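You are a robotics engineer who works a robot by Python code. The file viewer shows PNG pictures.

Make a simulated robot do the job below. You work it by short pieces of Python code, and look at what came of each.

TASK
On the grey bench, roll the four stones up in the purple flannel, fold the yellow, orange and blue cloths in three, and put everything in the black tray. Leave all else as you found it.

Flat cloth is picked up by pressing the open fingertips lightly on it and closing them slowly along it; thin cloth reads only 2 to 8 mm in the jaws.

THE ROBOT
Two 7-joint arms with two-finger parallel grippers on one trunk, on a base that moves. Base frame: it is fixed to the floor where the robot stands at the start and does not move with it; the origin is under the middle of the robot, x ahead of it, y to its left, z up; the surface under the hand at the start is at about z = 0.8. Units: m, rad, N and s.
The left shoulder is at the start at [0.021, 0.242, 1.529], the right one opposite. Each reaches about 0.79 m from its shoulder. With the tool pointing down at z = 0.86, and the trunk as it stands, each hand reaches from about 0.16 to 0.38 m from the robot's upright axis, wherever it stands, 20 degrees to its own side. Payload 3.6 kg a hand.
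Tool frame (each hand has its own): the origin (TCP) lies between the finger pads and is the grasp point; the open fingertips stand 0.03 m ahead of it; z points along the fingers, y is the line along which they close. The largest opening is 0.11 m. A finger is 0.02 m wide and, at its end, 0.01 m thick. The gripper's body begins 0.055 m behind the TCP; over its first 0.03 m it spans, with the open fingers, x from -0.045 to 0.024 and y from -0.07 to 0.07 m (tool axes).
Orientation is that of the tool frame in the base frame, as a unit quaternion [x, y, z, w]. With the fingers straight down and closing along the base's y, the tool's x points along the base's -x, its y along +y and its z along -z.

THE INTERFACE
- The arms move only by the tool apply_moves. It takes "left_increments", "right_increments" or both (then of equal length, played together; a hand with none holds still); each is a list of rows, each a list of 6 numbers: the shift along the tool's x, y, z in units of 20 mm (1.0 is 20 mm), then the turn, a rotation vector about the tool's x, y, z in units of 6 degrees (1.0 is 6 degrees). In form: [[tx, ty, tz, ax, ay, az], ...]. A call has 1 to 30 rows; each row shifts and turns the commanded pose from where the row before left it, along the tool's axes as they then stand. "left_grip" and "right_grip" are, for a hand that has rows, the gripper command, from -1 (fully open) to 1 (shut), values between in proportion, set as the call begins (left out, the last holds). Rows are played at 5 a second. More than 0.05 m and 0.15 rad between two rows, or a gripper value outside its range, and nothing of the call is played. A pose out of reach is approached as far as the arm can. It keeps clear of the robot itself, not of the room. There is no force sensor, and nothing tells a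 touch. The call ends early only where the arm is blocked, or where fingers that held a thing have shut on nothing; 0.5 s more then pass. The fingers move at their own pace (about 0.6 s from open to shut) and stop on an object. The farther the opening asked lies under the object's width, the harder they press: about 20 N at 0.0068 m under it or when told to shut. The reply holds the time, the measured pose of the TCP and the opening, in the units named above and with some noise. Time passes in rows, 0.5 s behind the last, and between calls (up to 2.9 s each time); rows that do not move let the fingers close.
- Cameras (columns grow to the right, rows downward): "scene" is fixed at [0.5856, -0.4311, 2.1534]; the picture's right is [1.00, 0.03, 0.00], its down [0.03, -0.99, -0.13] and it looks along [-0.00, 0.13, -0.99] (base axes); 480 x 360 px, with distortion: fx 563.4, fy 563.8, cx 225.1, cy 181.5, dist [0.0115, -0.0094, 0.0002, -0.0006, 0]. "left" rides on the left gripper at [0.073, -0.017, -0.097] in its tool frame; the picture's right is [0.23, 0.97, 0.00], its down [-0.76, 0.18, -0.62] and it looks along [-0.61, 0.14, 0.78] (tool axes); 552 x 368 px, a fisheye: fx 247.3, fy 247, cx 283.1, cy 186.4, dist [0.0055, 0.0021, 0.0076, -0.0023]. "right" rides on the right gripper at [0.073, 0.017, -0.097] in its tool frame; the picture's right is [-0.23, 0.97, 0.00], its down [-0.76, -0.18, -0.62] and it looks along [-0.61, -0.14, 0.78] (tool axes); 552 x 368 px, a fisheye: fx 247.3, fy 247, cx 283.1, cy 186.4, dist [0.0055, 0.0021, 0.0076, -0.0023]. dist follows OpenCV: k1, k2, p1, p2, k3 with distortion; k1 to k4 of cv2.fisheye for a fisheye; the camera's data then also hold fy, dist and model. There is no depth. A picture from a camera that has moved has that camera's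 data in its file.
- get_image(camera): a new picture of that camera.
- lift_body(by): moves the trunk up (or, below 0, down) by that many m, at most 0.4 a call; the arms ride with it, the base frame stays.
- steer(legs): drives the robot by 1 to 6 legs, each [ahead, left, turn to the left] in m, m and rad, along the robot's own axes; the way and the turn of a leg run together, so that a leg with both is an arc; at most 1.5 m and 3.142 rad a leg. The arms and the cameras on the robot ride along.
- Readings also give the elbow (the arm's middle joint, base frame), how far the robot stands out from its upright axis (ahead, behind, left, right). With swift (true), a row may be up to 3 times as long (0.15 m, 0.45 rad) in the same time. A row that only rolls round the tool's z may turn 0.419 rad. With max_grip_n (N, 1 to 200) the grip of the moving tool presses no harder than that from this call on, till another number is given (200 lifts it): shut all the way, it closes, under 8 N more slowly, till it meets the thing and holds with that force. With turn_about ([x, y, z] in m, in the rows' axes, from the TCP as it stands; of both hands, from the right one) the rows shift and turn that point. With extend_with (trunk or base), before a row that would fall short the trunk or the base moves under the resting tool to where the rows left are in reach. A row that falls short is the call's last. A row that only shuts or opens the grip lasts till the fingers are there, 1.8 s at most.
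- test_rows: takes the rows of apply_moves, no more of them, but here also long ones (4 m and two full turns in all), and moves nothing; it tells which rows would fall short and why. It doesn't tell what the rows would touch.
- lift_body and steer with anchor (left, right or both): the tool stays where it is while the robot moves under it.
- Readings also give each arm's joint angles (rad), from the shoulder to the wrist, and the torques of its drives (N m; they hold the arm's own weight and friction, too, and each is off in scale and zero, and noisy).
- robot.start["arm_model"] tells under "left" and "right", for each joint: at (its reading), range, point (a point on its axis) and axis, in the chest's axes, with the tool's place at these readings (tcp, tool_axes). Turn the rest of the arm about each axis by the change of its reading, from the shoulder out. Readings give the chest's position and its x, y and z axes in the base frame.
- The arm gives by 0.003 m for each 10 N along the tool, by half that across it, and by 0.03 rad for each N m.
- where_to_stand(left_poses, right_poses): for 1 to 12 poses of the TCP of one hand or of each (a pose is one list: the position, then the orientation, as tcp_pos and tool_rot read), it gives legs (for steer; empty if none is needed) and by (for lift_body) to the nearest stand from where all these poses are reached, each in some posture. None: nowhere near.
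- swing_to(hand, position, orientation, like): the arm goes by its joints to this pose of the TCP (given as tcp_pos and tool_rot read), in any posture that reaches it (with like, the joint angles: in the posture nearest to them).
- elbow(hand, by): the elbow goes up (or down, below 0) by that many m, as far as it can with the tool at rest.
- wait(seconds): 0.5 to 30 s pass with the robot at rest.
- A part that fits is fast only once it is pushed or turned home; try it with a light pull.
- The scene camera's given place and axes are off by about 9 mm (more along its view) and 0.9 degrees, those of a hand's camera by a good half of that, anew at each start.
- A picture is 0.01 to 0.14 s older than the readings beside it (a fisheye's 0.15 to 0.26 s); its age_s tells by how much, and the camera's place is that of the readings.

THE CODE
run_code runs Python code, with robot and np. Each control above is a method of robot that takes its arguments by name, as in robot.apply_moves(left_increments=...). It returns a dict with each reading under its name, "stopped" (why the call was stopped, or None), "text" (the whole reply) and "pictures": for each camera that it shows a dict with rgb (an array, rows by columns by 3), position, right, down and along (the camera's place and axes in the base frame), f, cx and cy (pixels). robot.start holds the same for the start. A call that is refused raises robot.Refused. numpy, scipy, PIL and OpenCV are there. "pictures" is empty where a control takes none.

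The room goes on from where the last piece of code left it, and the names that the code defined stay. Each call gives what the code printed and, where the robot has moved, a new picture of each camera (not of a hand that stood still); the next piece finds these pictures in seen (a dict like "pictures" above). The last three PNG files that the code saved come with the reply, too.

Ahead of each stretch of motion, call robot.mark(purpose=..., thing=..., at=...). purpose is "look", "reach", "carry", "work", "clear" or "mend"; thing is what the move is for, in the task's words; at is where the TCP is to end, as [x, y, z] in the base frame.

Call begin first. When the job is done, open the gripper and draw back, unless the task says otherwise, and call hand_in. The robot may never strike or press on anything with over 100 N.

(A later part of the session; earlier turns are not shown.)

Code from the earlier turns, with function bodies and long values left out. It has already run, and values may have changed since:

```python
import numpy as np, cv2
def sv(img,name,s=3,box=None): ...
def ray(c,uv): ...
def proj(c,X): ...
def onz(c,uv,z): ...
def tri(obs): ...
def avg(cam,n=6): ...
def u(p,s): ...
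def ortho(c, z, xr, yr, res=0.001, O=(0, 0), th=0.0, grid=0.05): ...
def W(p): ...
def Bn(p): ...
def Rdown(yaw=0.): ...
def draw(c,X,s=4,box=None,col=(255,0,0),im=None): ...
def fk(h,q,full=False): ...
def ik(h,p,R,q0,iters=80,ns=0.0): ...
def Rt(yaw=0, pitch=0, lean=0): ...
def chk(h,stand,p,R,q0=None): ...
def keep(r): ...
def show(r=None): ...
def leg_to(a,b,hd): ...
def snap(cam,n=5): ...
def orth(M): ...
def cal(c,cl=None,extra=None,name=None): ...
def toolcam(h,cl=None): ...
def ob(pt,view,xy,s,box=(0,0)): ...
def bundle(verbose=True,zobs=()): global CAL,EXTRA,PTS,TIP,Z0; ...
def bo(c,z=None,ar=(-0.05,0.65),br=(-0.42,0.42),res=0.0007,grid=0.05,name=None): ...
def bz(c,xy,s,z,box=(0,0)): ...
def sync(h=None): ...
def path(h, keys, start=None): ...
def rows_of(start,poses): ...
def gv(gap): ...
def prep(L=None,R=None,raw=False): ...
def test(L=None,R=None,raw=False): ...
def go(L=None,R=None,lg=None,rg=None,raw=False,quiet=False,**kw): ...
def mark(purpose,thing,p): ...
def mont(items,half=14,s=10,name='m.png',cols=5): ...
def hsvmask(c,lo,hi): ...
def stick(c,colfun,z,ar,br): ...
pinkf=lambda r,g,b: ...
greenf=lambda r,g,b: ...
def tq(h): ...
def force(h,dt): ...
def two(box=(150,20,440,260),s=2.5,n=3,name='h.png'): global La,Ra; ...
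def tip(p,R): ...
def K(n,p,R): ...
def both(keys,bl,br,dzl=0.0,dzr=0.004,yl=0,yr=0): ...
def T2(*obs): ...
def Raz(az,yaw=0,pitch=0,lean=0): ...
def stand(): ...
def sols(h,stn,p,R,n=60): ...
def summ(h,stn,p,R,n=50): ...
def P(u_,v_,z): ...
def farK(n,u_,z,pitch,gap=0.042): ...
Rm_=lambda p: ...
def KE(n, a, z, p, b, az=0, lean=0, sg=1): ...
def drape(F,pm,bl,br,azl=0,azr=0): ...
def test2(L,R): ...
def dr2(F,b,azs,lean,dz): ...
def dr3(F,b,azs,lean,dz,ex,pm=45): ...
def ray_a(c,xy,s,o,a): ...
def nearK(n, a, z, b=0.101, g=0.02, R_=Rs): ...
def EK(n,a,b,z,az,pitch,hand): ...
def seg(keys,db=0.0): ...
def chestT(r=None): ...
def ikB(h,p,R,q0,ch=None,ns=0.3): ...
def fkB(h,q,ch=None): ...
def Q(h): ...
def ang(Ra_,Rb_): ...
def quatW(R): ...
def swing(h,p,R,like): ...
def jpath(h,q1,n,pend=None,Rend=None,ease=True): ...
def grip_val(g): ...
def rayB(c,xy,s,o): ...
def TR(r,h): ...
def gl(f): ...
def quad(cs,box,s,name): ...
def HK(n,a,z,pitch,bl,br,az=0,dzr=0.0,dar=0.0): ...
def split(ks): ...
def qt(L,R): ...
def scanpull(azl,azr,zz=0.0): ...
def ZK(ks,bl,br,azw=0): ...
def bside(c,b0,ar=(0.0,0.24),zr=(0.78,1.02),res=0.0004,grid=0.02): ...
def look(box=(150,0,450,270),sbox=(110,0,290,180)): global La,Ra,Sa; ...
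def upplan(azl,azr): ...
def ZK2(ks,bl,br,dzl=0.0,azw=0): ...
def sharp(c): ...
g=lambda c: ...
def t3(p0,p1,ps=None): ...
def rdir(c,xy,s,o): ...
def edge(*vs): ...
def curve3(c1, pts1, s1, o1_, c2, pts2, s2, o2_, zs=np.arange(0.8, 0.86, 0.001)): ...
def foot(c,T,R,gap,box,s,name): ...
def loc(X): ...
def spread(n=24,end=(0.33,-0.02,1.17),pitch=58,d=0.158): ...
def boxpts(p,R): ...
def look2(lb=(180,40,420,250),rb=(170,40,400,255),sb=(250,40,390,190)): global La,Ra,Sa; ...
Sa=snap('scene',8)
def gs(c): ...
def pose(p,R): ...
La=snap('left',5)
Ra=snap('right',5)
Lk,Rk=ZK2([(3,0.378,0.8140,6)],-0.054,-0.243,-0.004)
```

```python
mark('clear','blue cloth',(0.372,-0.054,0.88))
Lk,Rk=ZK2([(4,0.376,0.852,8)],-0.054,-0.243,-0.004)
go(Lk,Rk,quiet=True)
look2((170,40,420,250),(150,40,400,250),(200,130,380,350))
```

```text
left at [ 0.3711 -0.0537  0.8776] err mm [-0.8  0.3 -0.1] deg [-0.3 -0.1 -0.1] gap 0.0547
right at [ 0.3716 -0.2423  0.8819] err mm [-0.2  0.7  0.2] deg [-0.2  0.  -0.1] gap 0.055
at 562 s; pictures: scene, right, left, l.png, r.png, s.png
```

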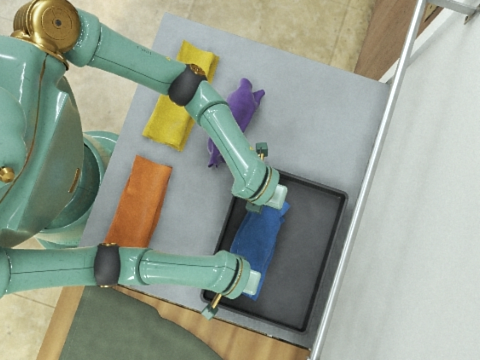

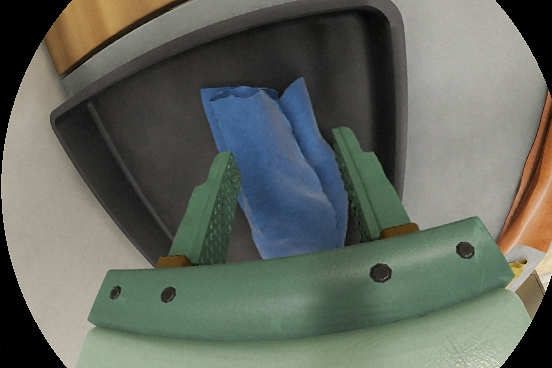

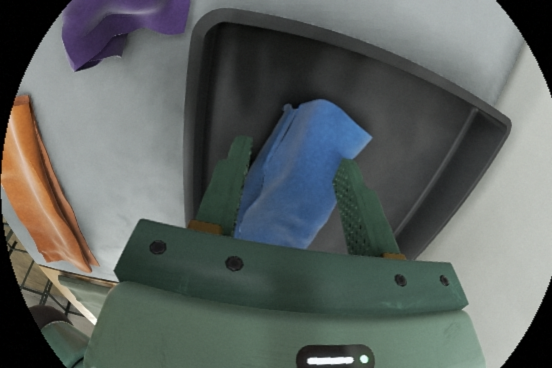

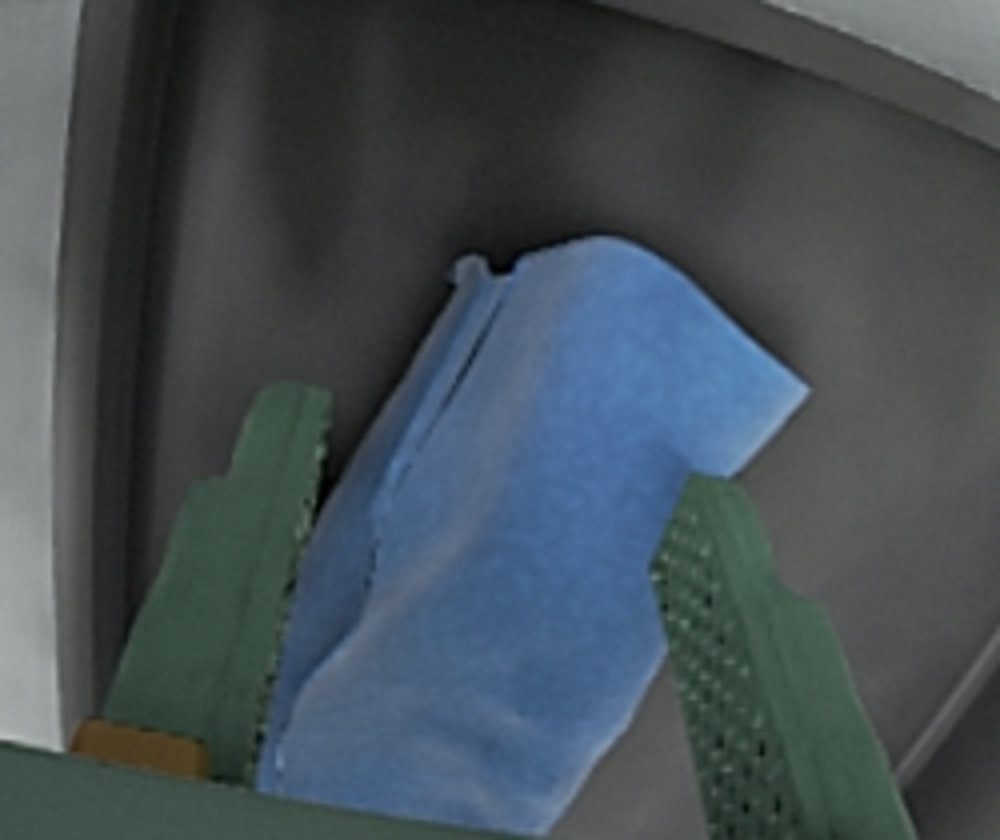

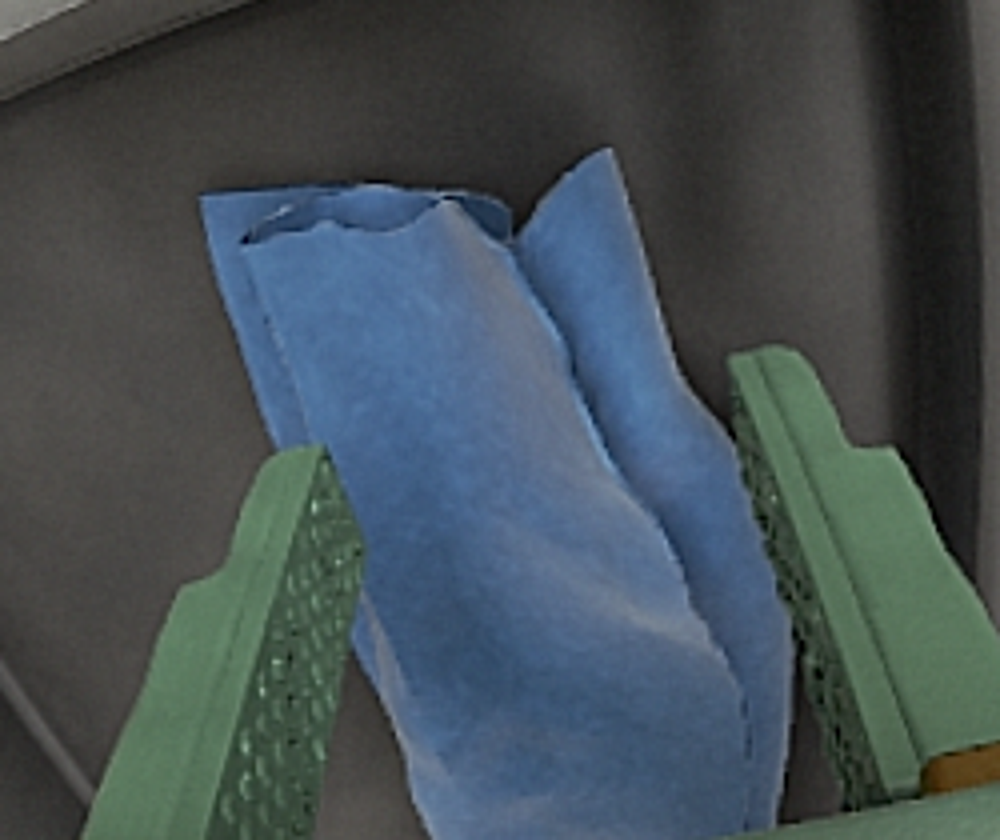

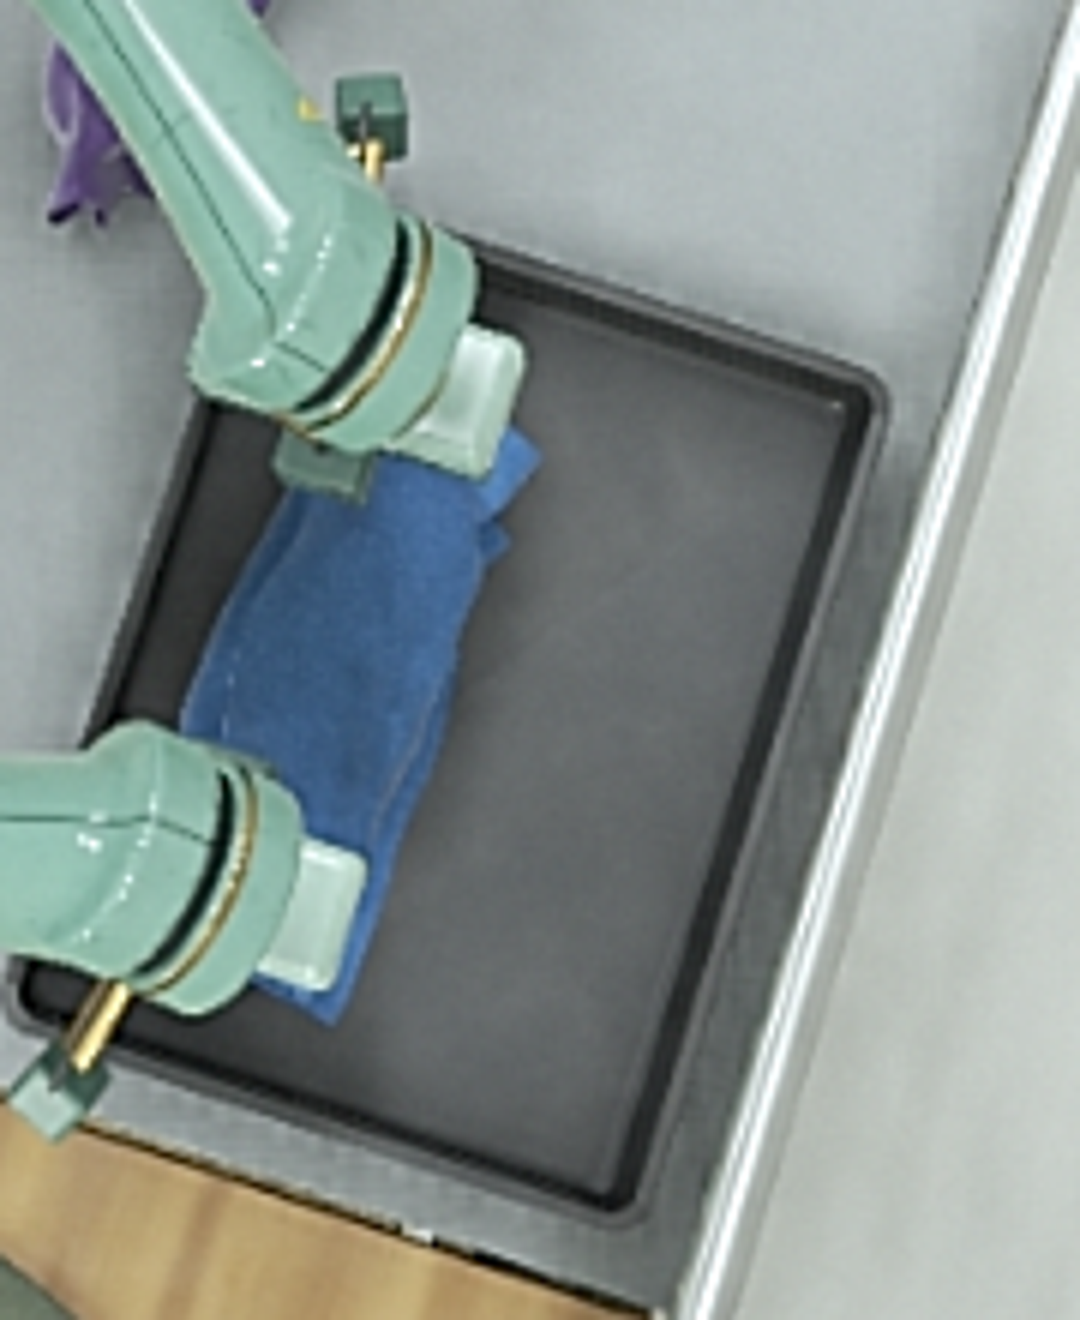

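```python
m1=bo(gs(La),0.808,(0.31,0.47),(-0.16,0.0),0.0002,0.02,name='m1.png')
m2=bo(gs(Ra),0.808,(0.31,0.47),(-0.30,-0.14),0.0002,0.02,name='m2.png')
m3=bo(gs(Sa),0.812,(0.31,0.47),(-0.30,0.0),0.0003,0.02,name='m3.png')
print(Bn(La['position']),Bn(Ra['position']))
```

```text
[0.3395 0.0196 0.9713] [ 0.3406 -0.3148  0.976 ]
at 562 s; pictures: m1.png, m2.png, m3.png
```

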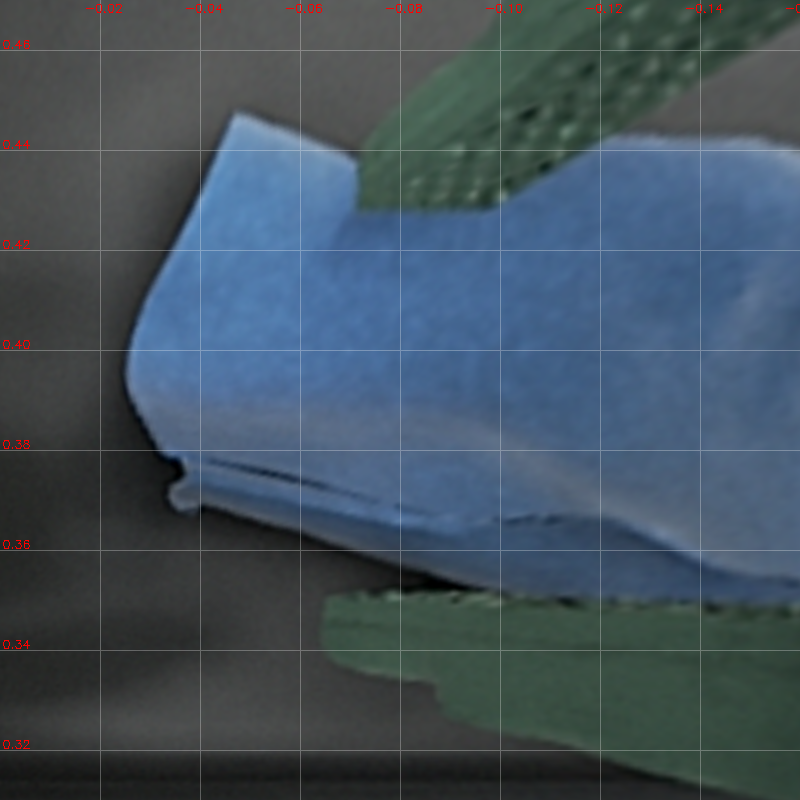

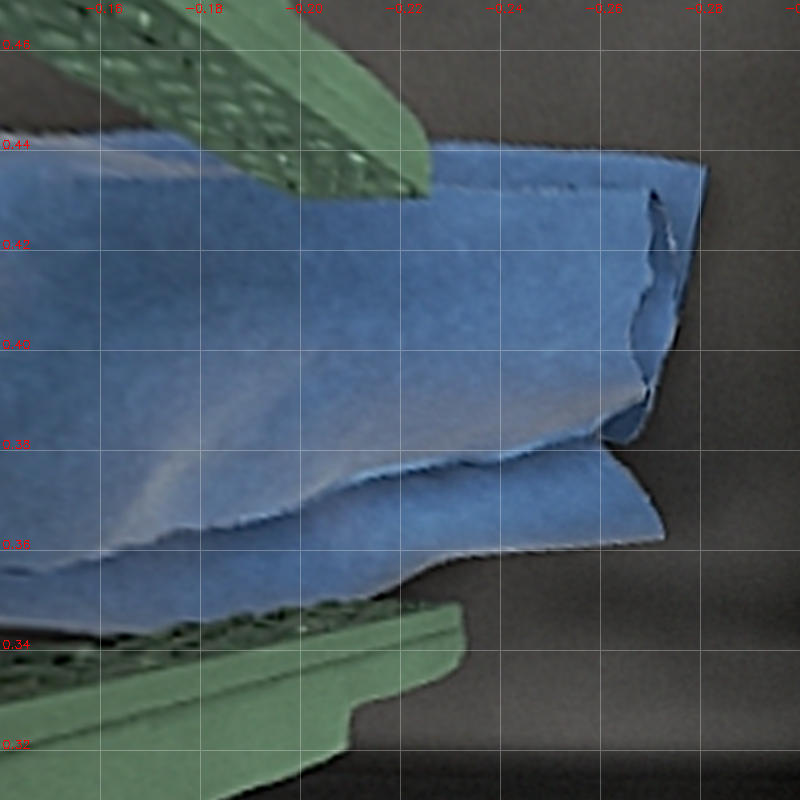

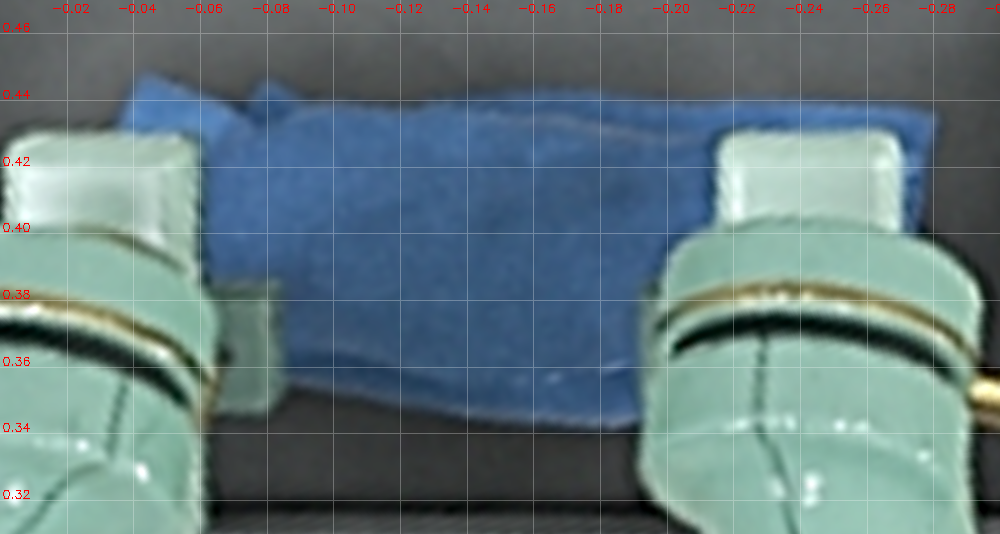

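```python
mark('work','blue cloth',(0.380,-0.068,0.838))
Lk=[K(3,(0.381,-0.066,0.836),Raz(0,-90,4)),K(5,(0.381,-0.068,0.8075),Raz(0,-90,3))]
Rk=[K(3,(0.385,-0.245,0.840),Raz(0,90,4)),K(5,(0.385,-0.246,0.8115),Raz(0,90,3))]
go(Lk,Rk,lg=0.03,rg=0.03,quiet=True)
look2((170,40,420,250),(150,40,400,250),(200,130,380,350))
```

```text
left at [ 0.3784 -0.0674  0.8374] err mm [-1.   0.6 -0.1] deg [-0.2 -0.3  0. ] gap 0.0296
right at [ 0.383  -0.2453  0.8432] err mm [-0.4  0.7  1.7] deg [-0.3 -0.2 -0.1] gap 0.0302
at 564 s; pictures: scene, right, left, l.png, r.png, s.png
```

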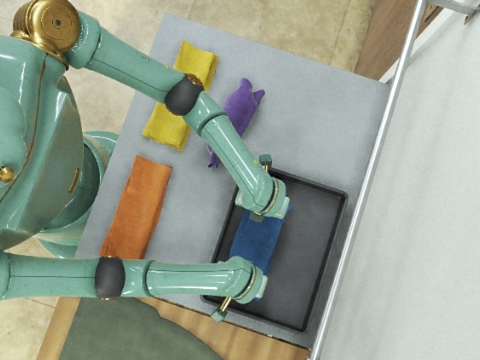

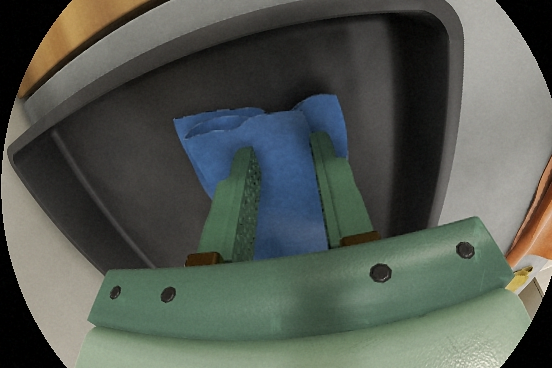

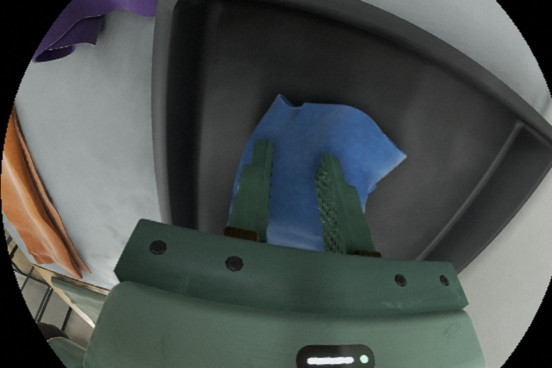

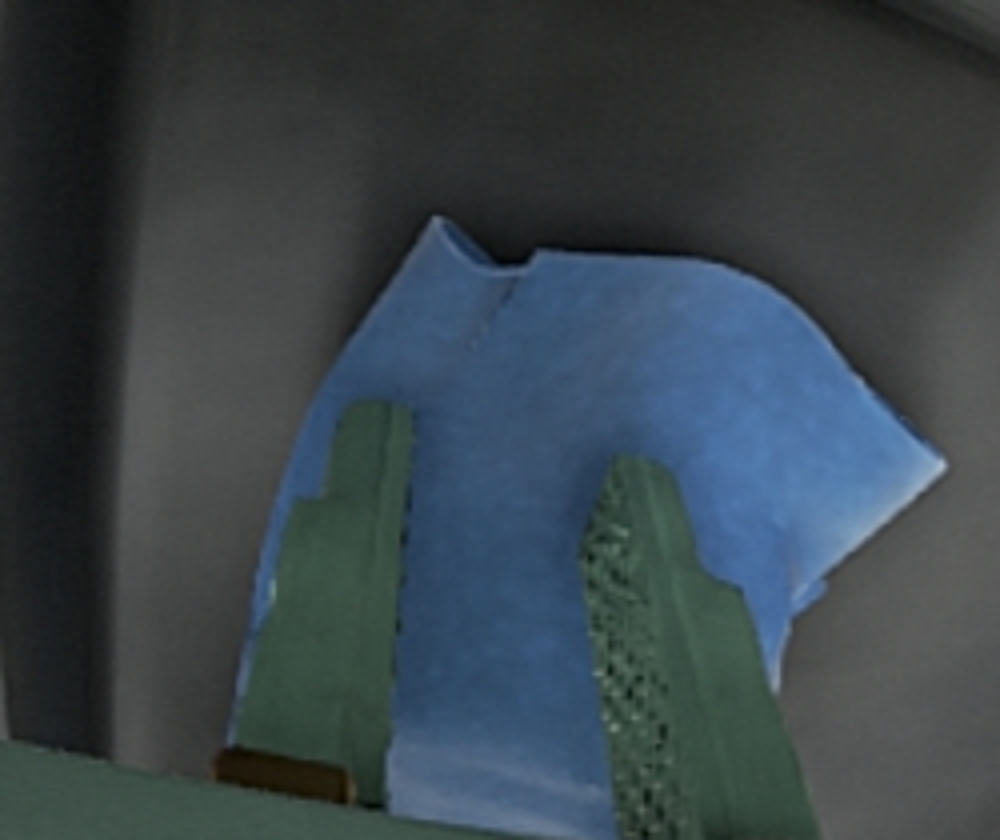

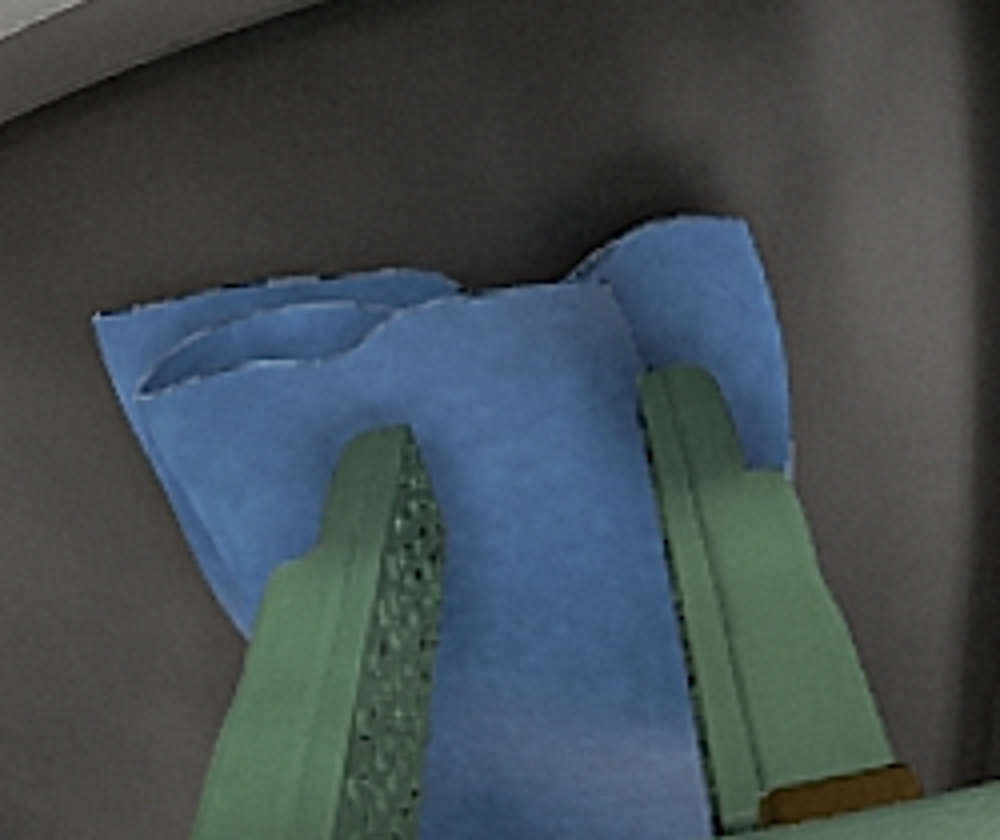

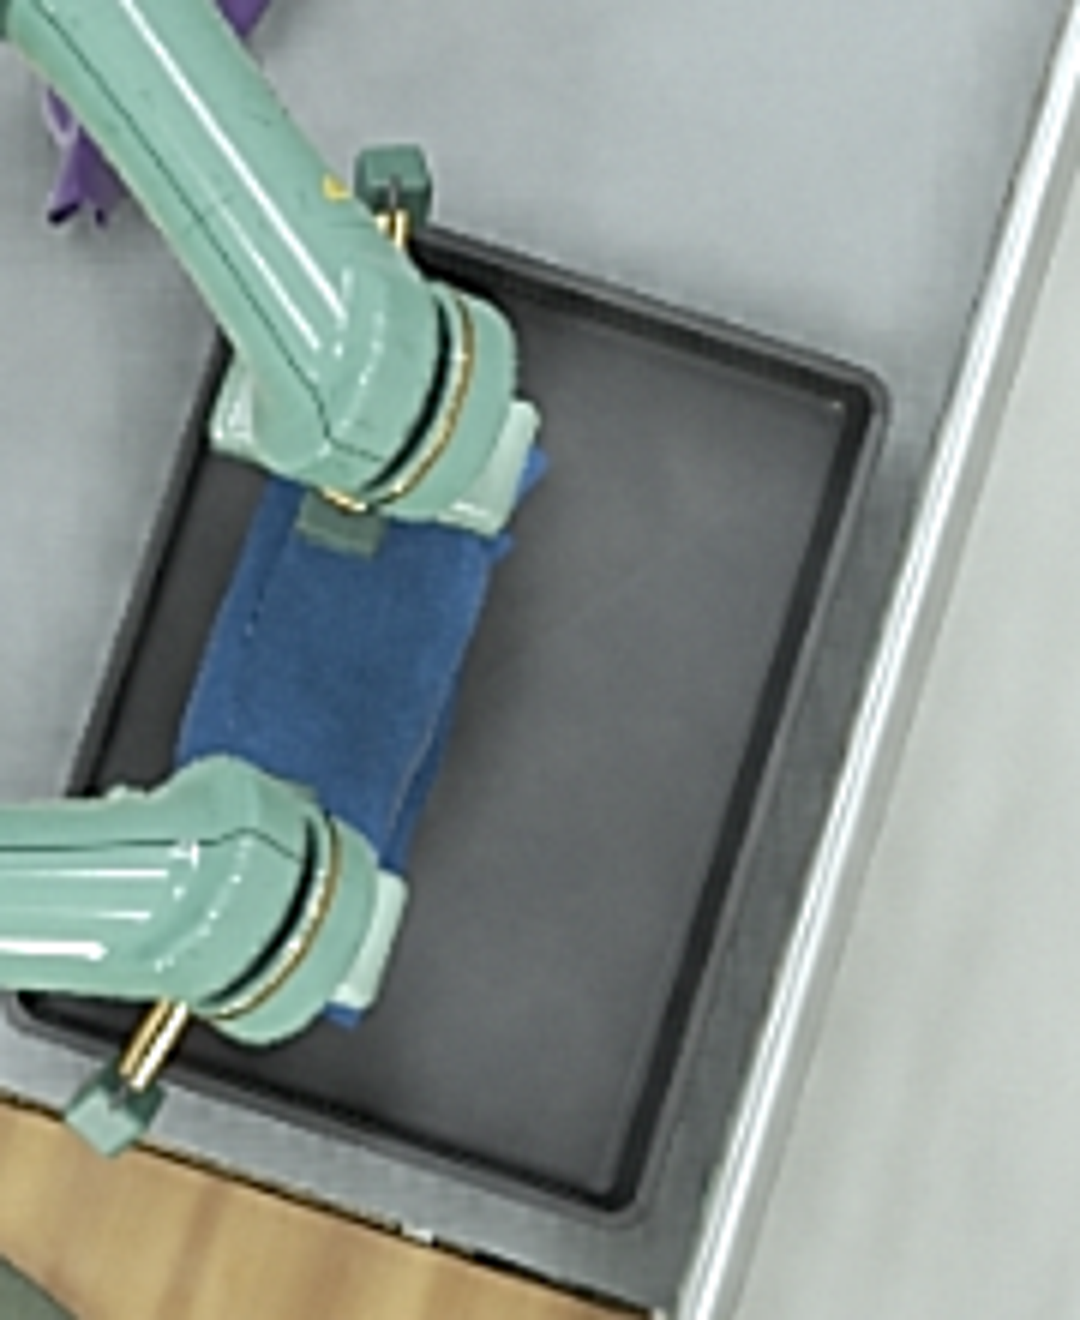

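```python
mark('work','blue cloth',(0.377,-0.068,0.836))
Lk=[K(2,(0.381,-0.068,0.8055),Raz(0,-90,3))]; Rk=[(2,None,None)]
Lk=[K(3,(0.378,-0.068,0.8052),Raz(0,-90,3))]
Rk=[K(3,(0.382,-0.246,0.8120),Raz(0,90,3))]
go(Lk,Rk,lg=0.039,rg=0.040,quiet=True)
look2((170,40,420,250),(150,40,400,250),(200,130,380,350))
# reach study for the orange pick (nothing moves)
for bb in (0.0,):
    Lk2=[K(4,(0.37,-0.068,0.885),Raz(0,-90,6)),K(10,(0.085,-0.075,0.86),Raz(0,-90,6)),K(3,(0.085,-0.075,0.802),Raz(0,-90,6))]
    Rk2=[K(4,(0.37,-0.246,0.885),Raz(0,90,6)),K(10,(0.085,-0.265,0.86),Raz(0,90,6)),K(3,(0.085,-0.265,0.806),Raz(0,90,6))]
    print(qt(Lk2,Rk2)[:900])
```

```text
left at [ 0.3762 -0.0683  0.8368] err mm [-0.2 -0.3  1.6] deg [-0.2 -0.3 -0.1] gap 0.0384
right at [ 0.3791 -0.2453  0.8422] err mm [-1.4  0.7  0.2] deg [-0.3 -0.2 -0.1] gap 0.0399
right hand would fall short: row 13, 14 (row 13: joint 4 at its end (1 is at the shoulder); short by 0.011 m and 0.0 rad; another posture of the arm reaches the last pose; with extend_with the robot looks for a place from which the rows are in reach)
at 566 s; pictures: scene, right, left, l.png, r.png, s.png
```

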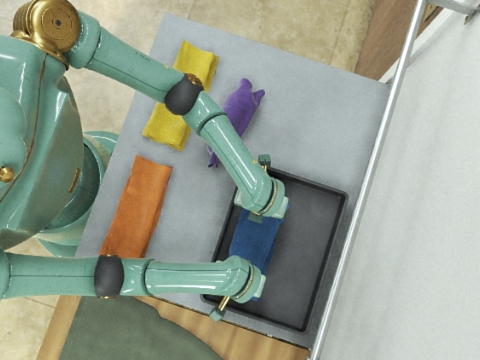

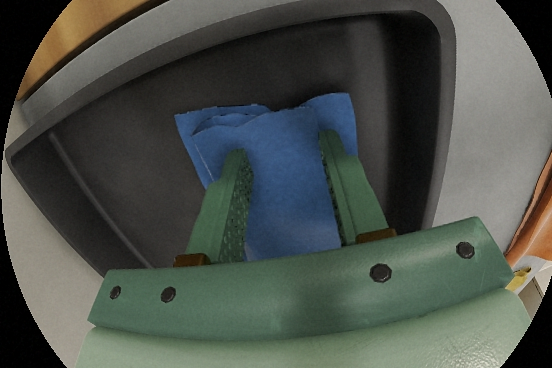

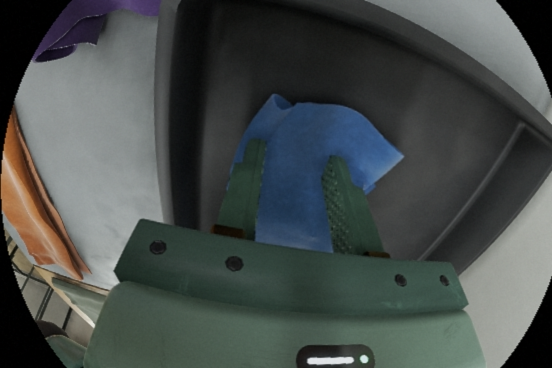

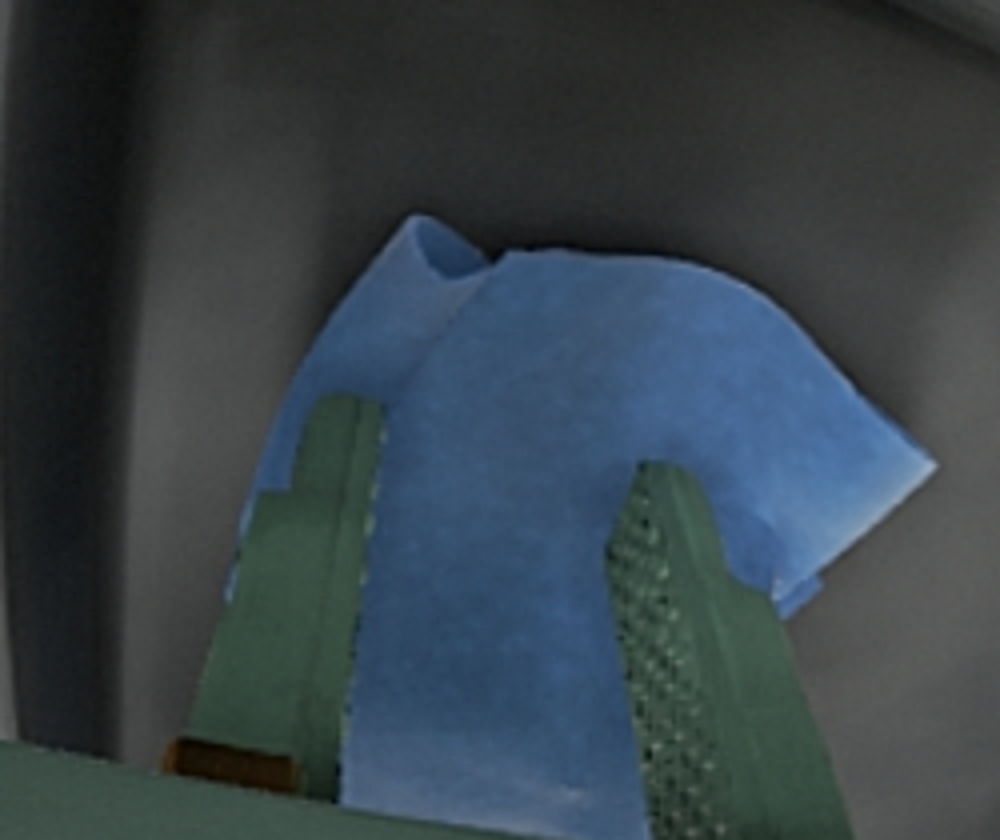

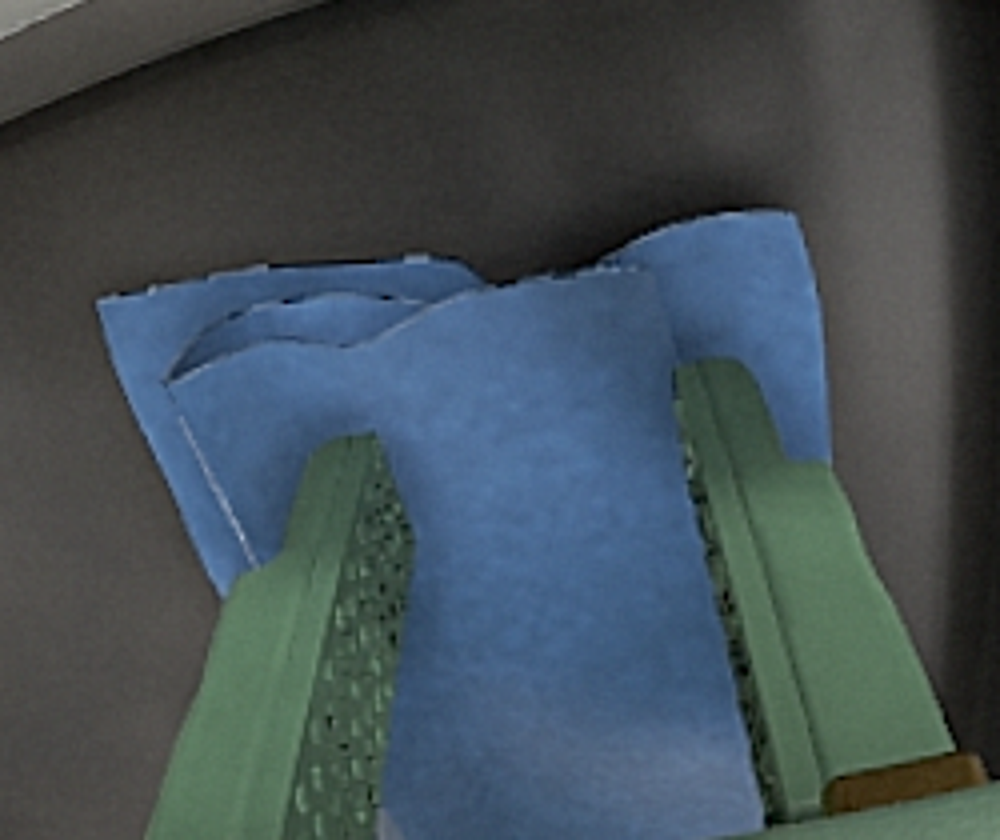

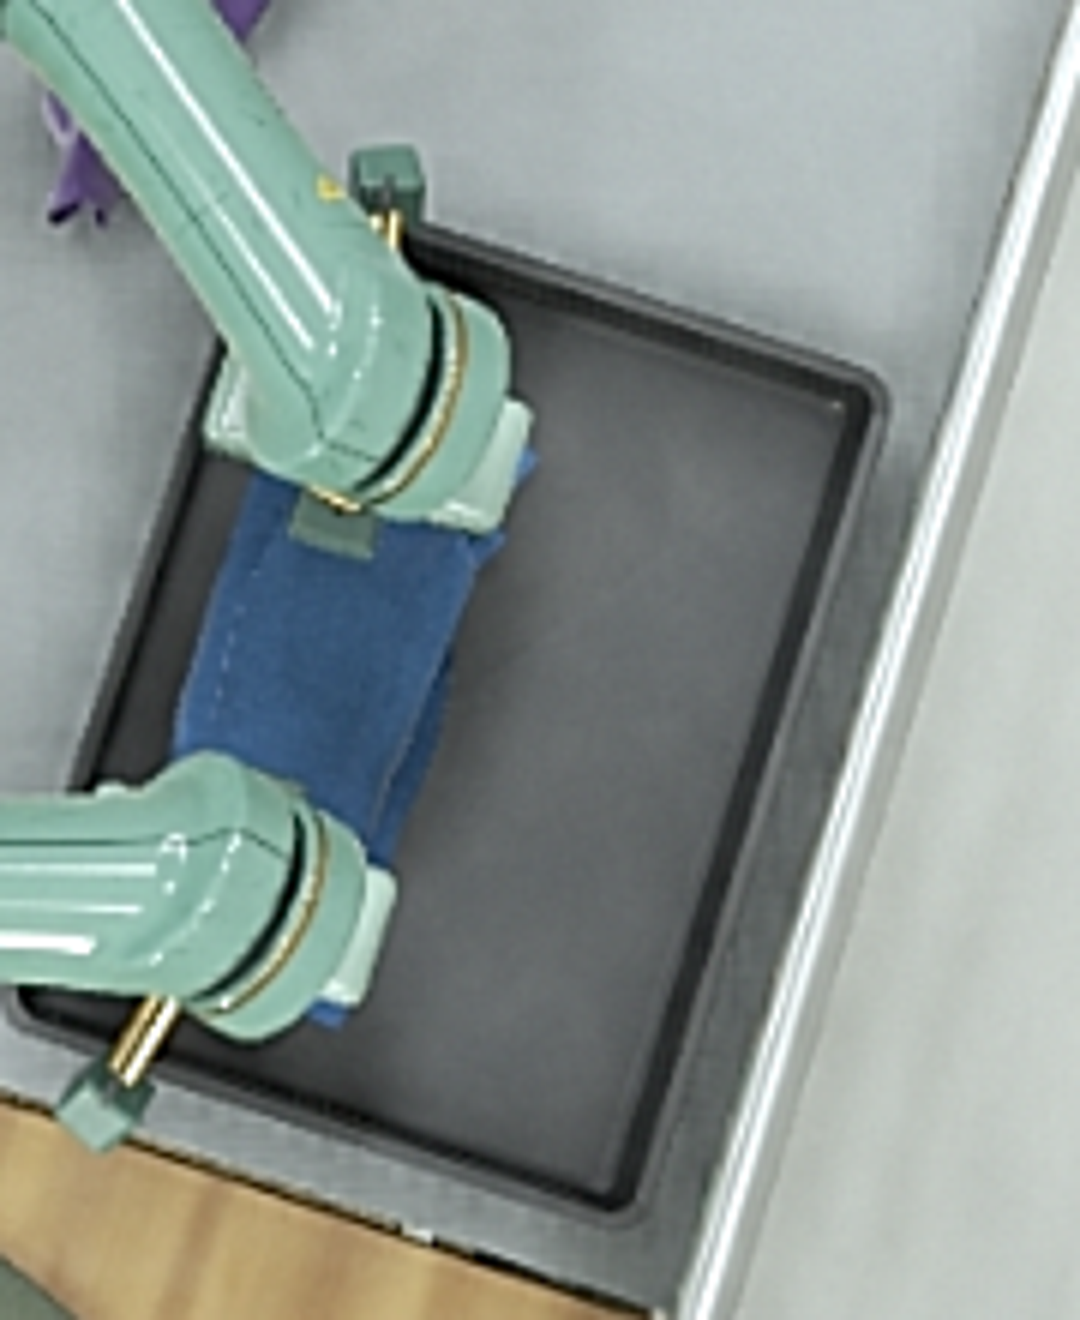

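```python
mark('clear','blue cloth',(0.345,-0.07,0.915))
Lk=[K(3,(0.377,-0.068,0.845),Raz(0,-90,4)),K(3,(0.350,-0.072,0.885),Raz(0,-90,6))]
Rk=[K(3,(0.381,-0.246,0.850),Raz(0,90,4)),K(3,(0.350,-0.258,0.889),Raz(0,90,6))]
print(qt(Lk,Rk)[:200])
c,Rc=chestT()
for db in (-0.12,-0.15,-0.18):
    ch=(c+np.array([db,0,0]),Rc)
    for h,b,yw in(('left',-0.072,-90),('right',-0.268,90)):
        R_=Raz(0,yw,6); q,e,er,el=ikB(h,tip((0.085,b,0.804),R_),R_,Q(h),ch); print(db,h,np.round(q,2),round(e,4),el.round(3))
go(Lk,Rk,lg=0.06,rg=0.06,quiet=True)
Sa=snap('scene',8); sv(g(Sa),'s.png',4,(60,110,380,350))
```

```text
every row is in reach
-0.12 left [ 1.26  0.49 -1.41  2.05  1.74 -2.08  0.63] 0.0 [0.016 0.213 1.   ]
-0.12 right [ 0.24 -0.19 -0.3   2.12  0.83 -2.6  -0.33] 0.0397 [-0.2   -0.323  0.831]
-0.15 left [ 1.26  0.47 -1.36  1.95  1.73 -2.07  0.52] 0.0 [-0.012  0.207  0.998]
-0.15 right [ 0.35 -0.19 -0.27  2.    0.87 -2.6  -0.32] 0.0377 [-0.195 -0.324  0.838]
-0.18 left [ 1.21  0.42 -1.26  1.83  1.72 -2.13  0.43] 0.0 [-0.044  0.195  0.985]
-0.18 right [ 0.48 -0.37 -0.11  1.88  0.87 -2.83 -0.32] 0.012 [-0.19  -0.275  0.865]
left at [ 0.3464 -0.0719  0.9149] err mm [-0.5  0.1  0.1] deg [-0.3 -0.2 -0.1] gap 0.0595
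right at [ 0.3458 -0.2582  0.9192] err mm [-1.1 -0.2  0.4] deg [ 0.2 -0.1 -0. ] gap 0.0601
at 568 s; pictures: scene, right, left, s.png
```

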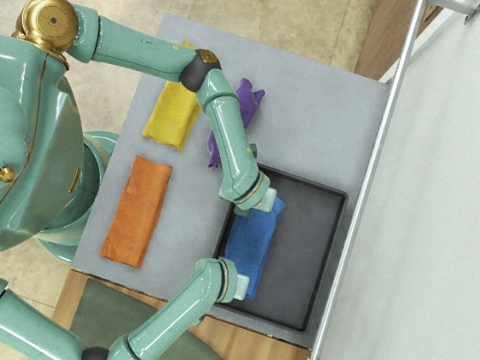

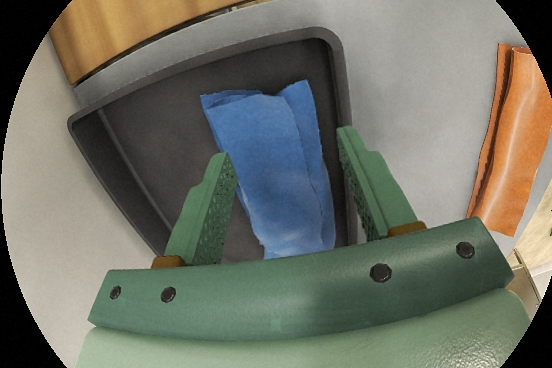

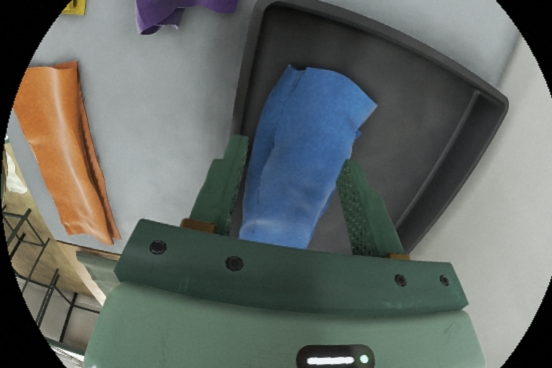

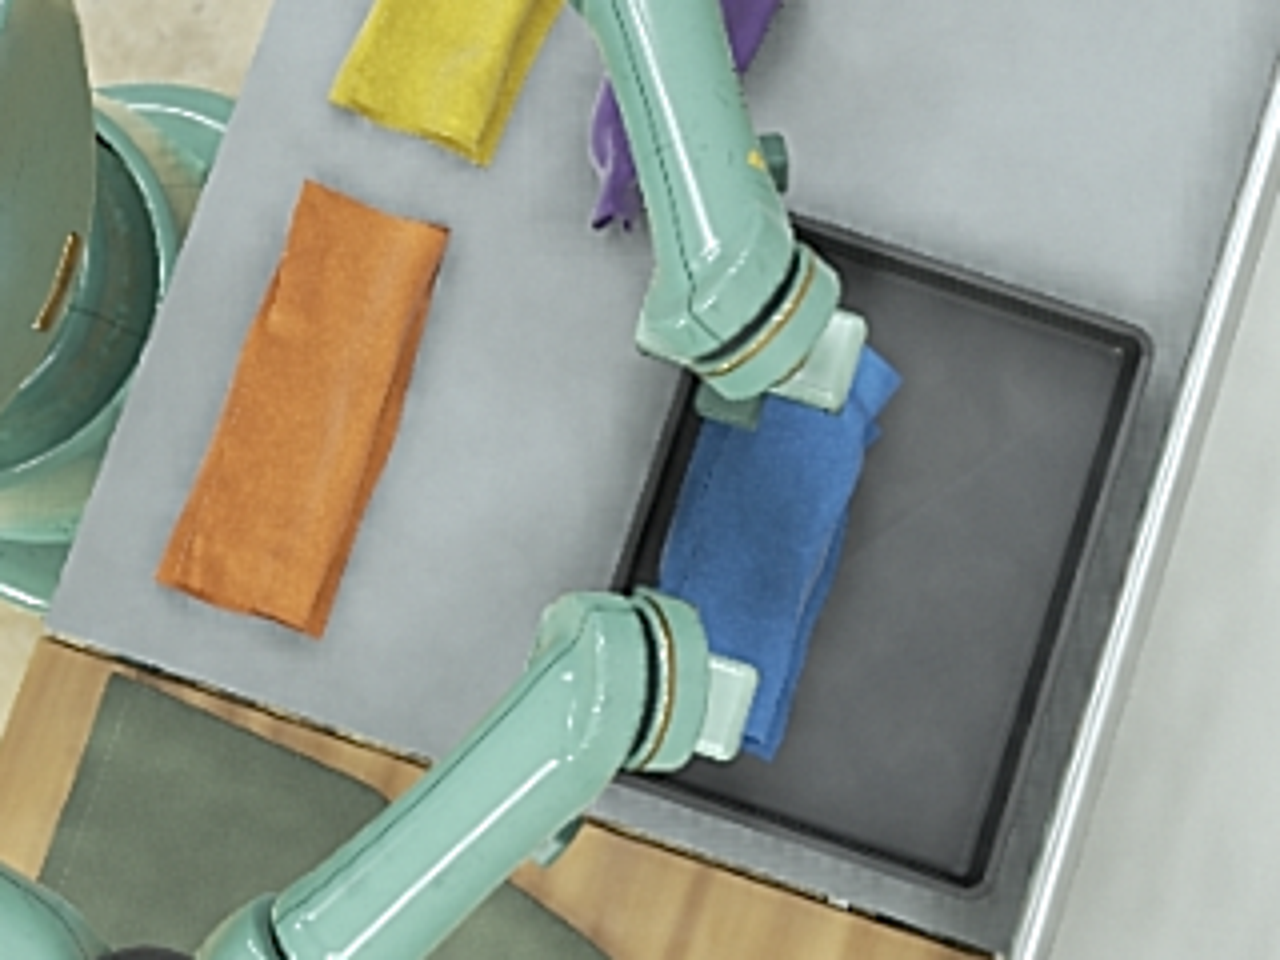

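```python
show()
m3=bo(gs(Sa),0.812,(0.0,0.20),(-0.34,0.0),0.0003,0.02,name='m3.png')
c,Rc=chestT()
for db in (-0.12,-0.15):
    ch=(c+np.array([db,0,0]),Rc)
    for h,b,yw in(('left',-0.072,-90),('right',-0.268,90)):
        R_=Raz(0,yw,6); q,e,er,el=ikB(h,tip((0.085,b,0.804),R_),R_,Q(h),ch); print(db,h,np.round(q,2),round(e,4),el.round(3))
```

```text
left B [ 0.3464 -0.0719  0.9149] z [ 0.108 -0.006 -0.994] y [ 0.994 -0.001  0.108] gap 0.0595 q [1.27, 0.24, -0.94, 1.52, 1.9, -2.49, 0.38] elb [0.16 0.14 1.  ]
right B [ 0.3458 -0.2582  0.9192] z [ 0.107  0.003 -0.994] y [-0.994  0.001 -0.107] gap 0.0601 q [1.43, 0.41, -1.17, 1.57, 1.94, -2.2, 0.25] elb [ 0.16 -0.49  1.05]
t 568.4 base [-0.211 -0.15 ] -0.4 chest z 1.1372 out [0.6, 0.31, 0.36, 0.41] stopped None
-0.12 left [ 1.28  0.49 -1.42  2.06  1.74 -2.07  0.63] 0.0 [0.018 0.213 1.001]
-0.12 right [ 1.31  0.63 -1.46  2.12  1.72 -1.97  0.53] 0.0 [ 0.004 -0.551  1.018]
-0.15 left [ 1.27  0.47 -1.37  1.95  1.74 -2.07  0.53] 0.0 [-0.01   0.207  0.999]
-0.15 right [ 1.31  0.6  -1.41  2.01  1.73 -1.96  0.44] 0.0 [-0.022 -0.545  1.017]
at 568 s; pictures: m3.png
```

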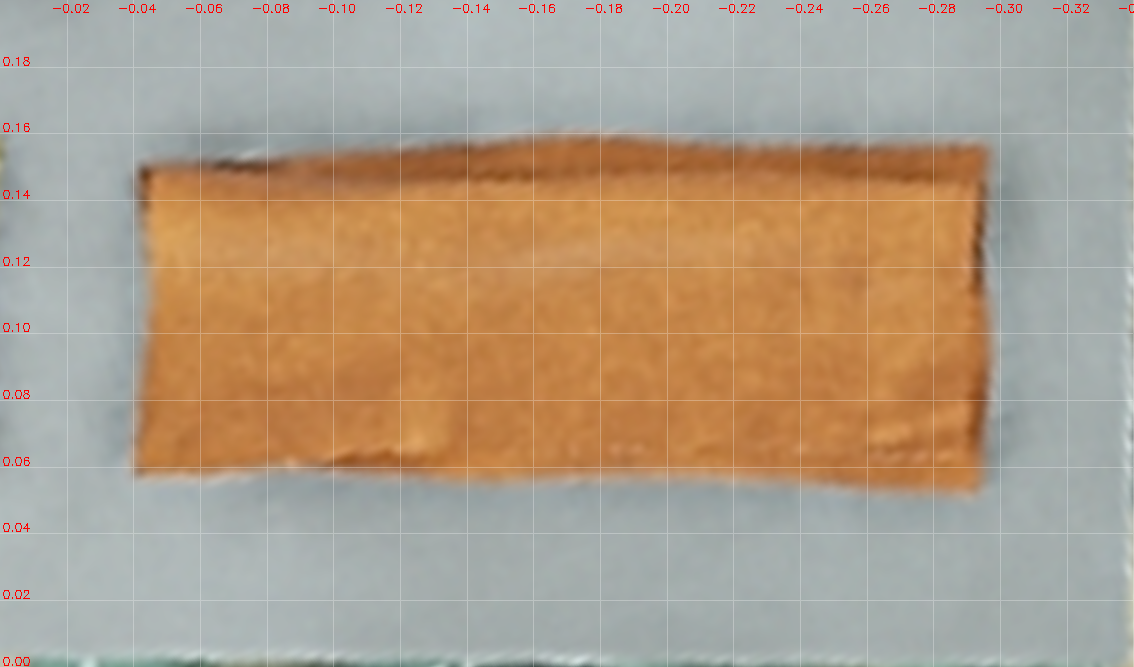

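```python
Lk=[K(4,(0.26,-0.072,0.885),Raz(0,-90,4)),K(6,(0.090,-0.072,0.850),Raz(0,-90,4)),K(2,(0.076,-0.072,0.835),Raz(0,-90,6)),K(3,(0.076,-0.072,0.802),Raz(0,-90,7))]
Rk=[K(4,(0.26,-0.262,0.889),Raz(0,90,4)),K(6,(0.086,-0.265,0.854),Raz(0,90,4)),K(2,(0.072,-0.265,0.839),Raz(0,90,6)),K(3,(0.072,-0.265,0.806),Raz(0,90,7))]
print(qt(Lk,Rk)[:900])
print(robot.start['arm_model']['right']['range'])
for h,b,yw in(('left',-0.072,-90),('right',-0.268,90)):
    R_=Raz(0,yw,7); q,e,er,el=ikB(h,tip((0.075,b,0.804),R_),R_,Q(h)); print(h,np.round(q,2),round(e,4),el.round(3))
```

```text
right hand would fall short: row 10, 11, 12 (row 10: joint 4 at its end (1 is at the shoulder); short by 0.008 m and 0.0 rad; the last pose is in reach with the trunk moved by 0.05 m; with extend_with the robot looks for a place from which the rows are in reach)
[[-1.15192, 2.96706], [-0.40143, 2.56563], [-2.56563, 2.56563], [0.03491, 2.51327], [-2.86234, 2.86234], [-2.86234, 2.86234], [-3.00197, 3.00197]]
left [ 1.67 -0.09 -2.04  1.52  2.09 -1.6   0.53] 0.1567 [0.187 0.038 1.09 ]
right [ 1.79 -0.01 -2.21  1.57  2.14 -1.37  0.31] 0.1675 [ 0.193 -0.366  1.123]
at 568 s; pictures: scene
```

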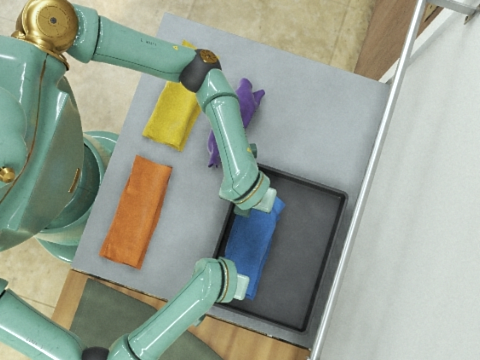

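```python
mark('reach','orange cloth',(0.073,-0.072,0.865))
r=keep(robot.steer(legs=[leg_to(-0.335,-0.155,0)])); sync(); show()
Lk=[K(4,(0.125,-0.072,0.872),Raz(0,-90,6)),K(4,(0.077,-0.072,0.838),Raz(0,-90,7))]
Rk=[K(4,(0.123,-0.264,0.876),Raz(0,90,6)),K(4,(0.073,-0.265,0.842),Raz(0,90,7))]
t=qt(Lk,Rk); print(t[:500])
if 'every row' in t:
    go(Lk,Rk,lg=0.05,rg=0.05)
    La=snap('left',5); Ra=snap('right',5)
    foot(La,np.array([0.077,-0.072,0.803]),Raz(0,-90,7),0.05,(170,40,420,250),4,'l.png')
    foot(Ra,np.array([0.073,-0.265,0.803]),Raz(0,90,7),0.05,(150,40,400,250),4,'r.png')
```

```text
left B [ 0.2224 -0.0742  0.9154] z [ 0.109 -0.001 -0.994] y [0.994 0.005 0.109] gap 0.0595 q [1.27, 0.24, -0.94, 1.52, 1.9, -2.49, 0.38] elb [0.04 0.14 1.  ]
right B [ 0.2232 -0.2606  0.9199] z [ 0.104  0.003 -0.995] y [-0.995 -0.006 -0.104] gap 0.0601 q [1.43, 0.41, -1.17, 1.57, 1.94, -2.2, 0.25] elb [ 0.04 -0.49  1.05]
t 569.9 base [-0.333 -0.152] 0.2 chest z 1.1375 out [0.6, 0.32, 0.36, 0.41] stopped None
every row is in reach
left at [ 0.0735 -0.0722  0.8672] err mm [ 0.2 -0.2 -0.6] deg [0.  0.3 0. ] gap 0.0497
right at [ 0.0696 -0.2655  0.8715] err mm [ 0.3 -0.5 -0.3] deg [ 0.1  0.1 -0.1] gap 0.0501
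left B [ 0.0735 -0.0722  0.8672] z [ 0.117  0.    -0.993] y [0.993 0.    0.117] gap 0.0497 q [1.19, 0.47, -1.23, 2.13, 1.91, -2.37, 0.78] elb [0.   0.2  0.98]
right B [ 0.0696 -0.2655  0.8715] z [ 0.121  0.002 -0.993] y [-0.993  0.003 -0.121] gap 0.0501 q [1.31, 0.61, -1.35, 2.2, 1.87, -2.16, 0.69] elb [ 0.01 -0.55  1.02]
t 572.1 base [-0.333 -0.152] 0.2 chest z 1.1374 out [0.46, 0.32, 0.42, 0.46] stopped None
at 572 s; pictures: scene, right, left, l.png, r.png
```

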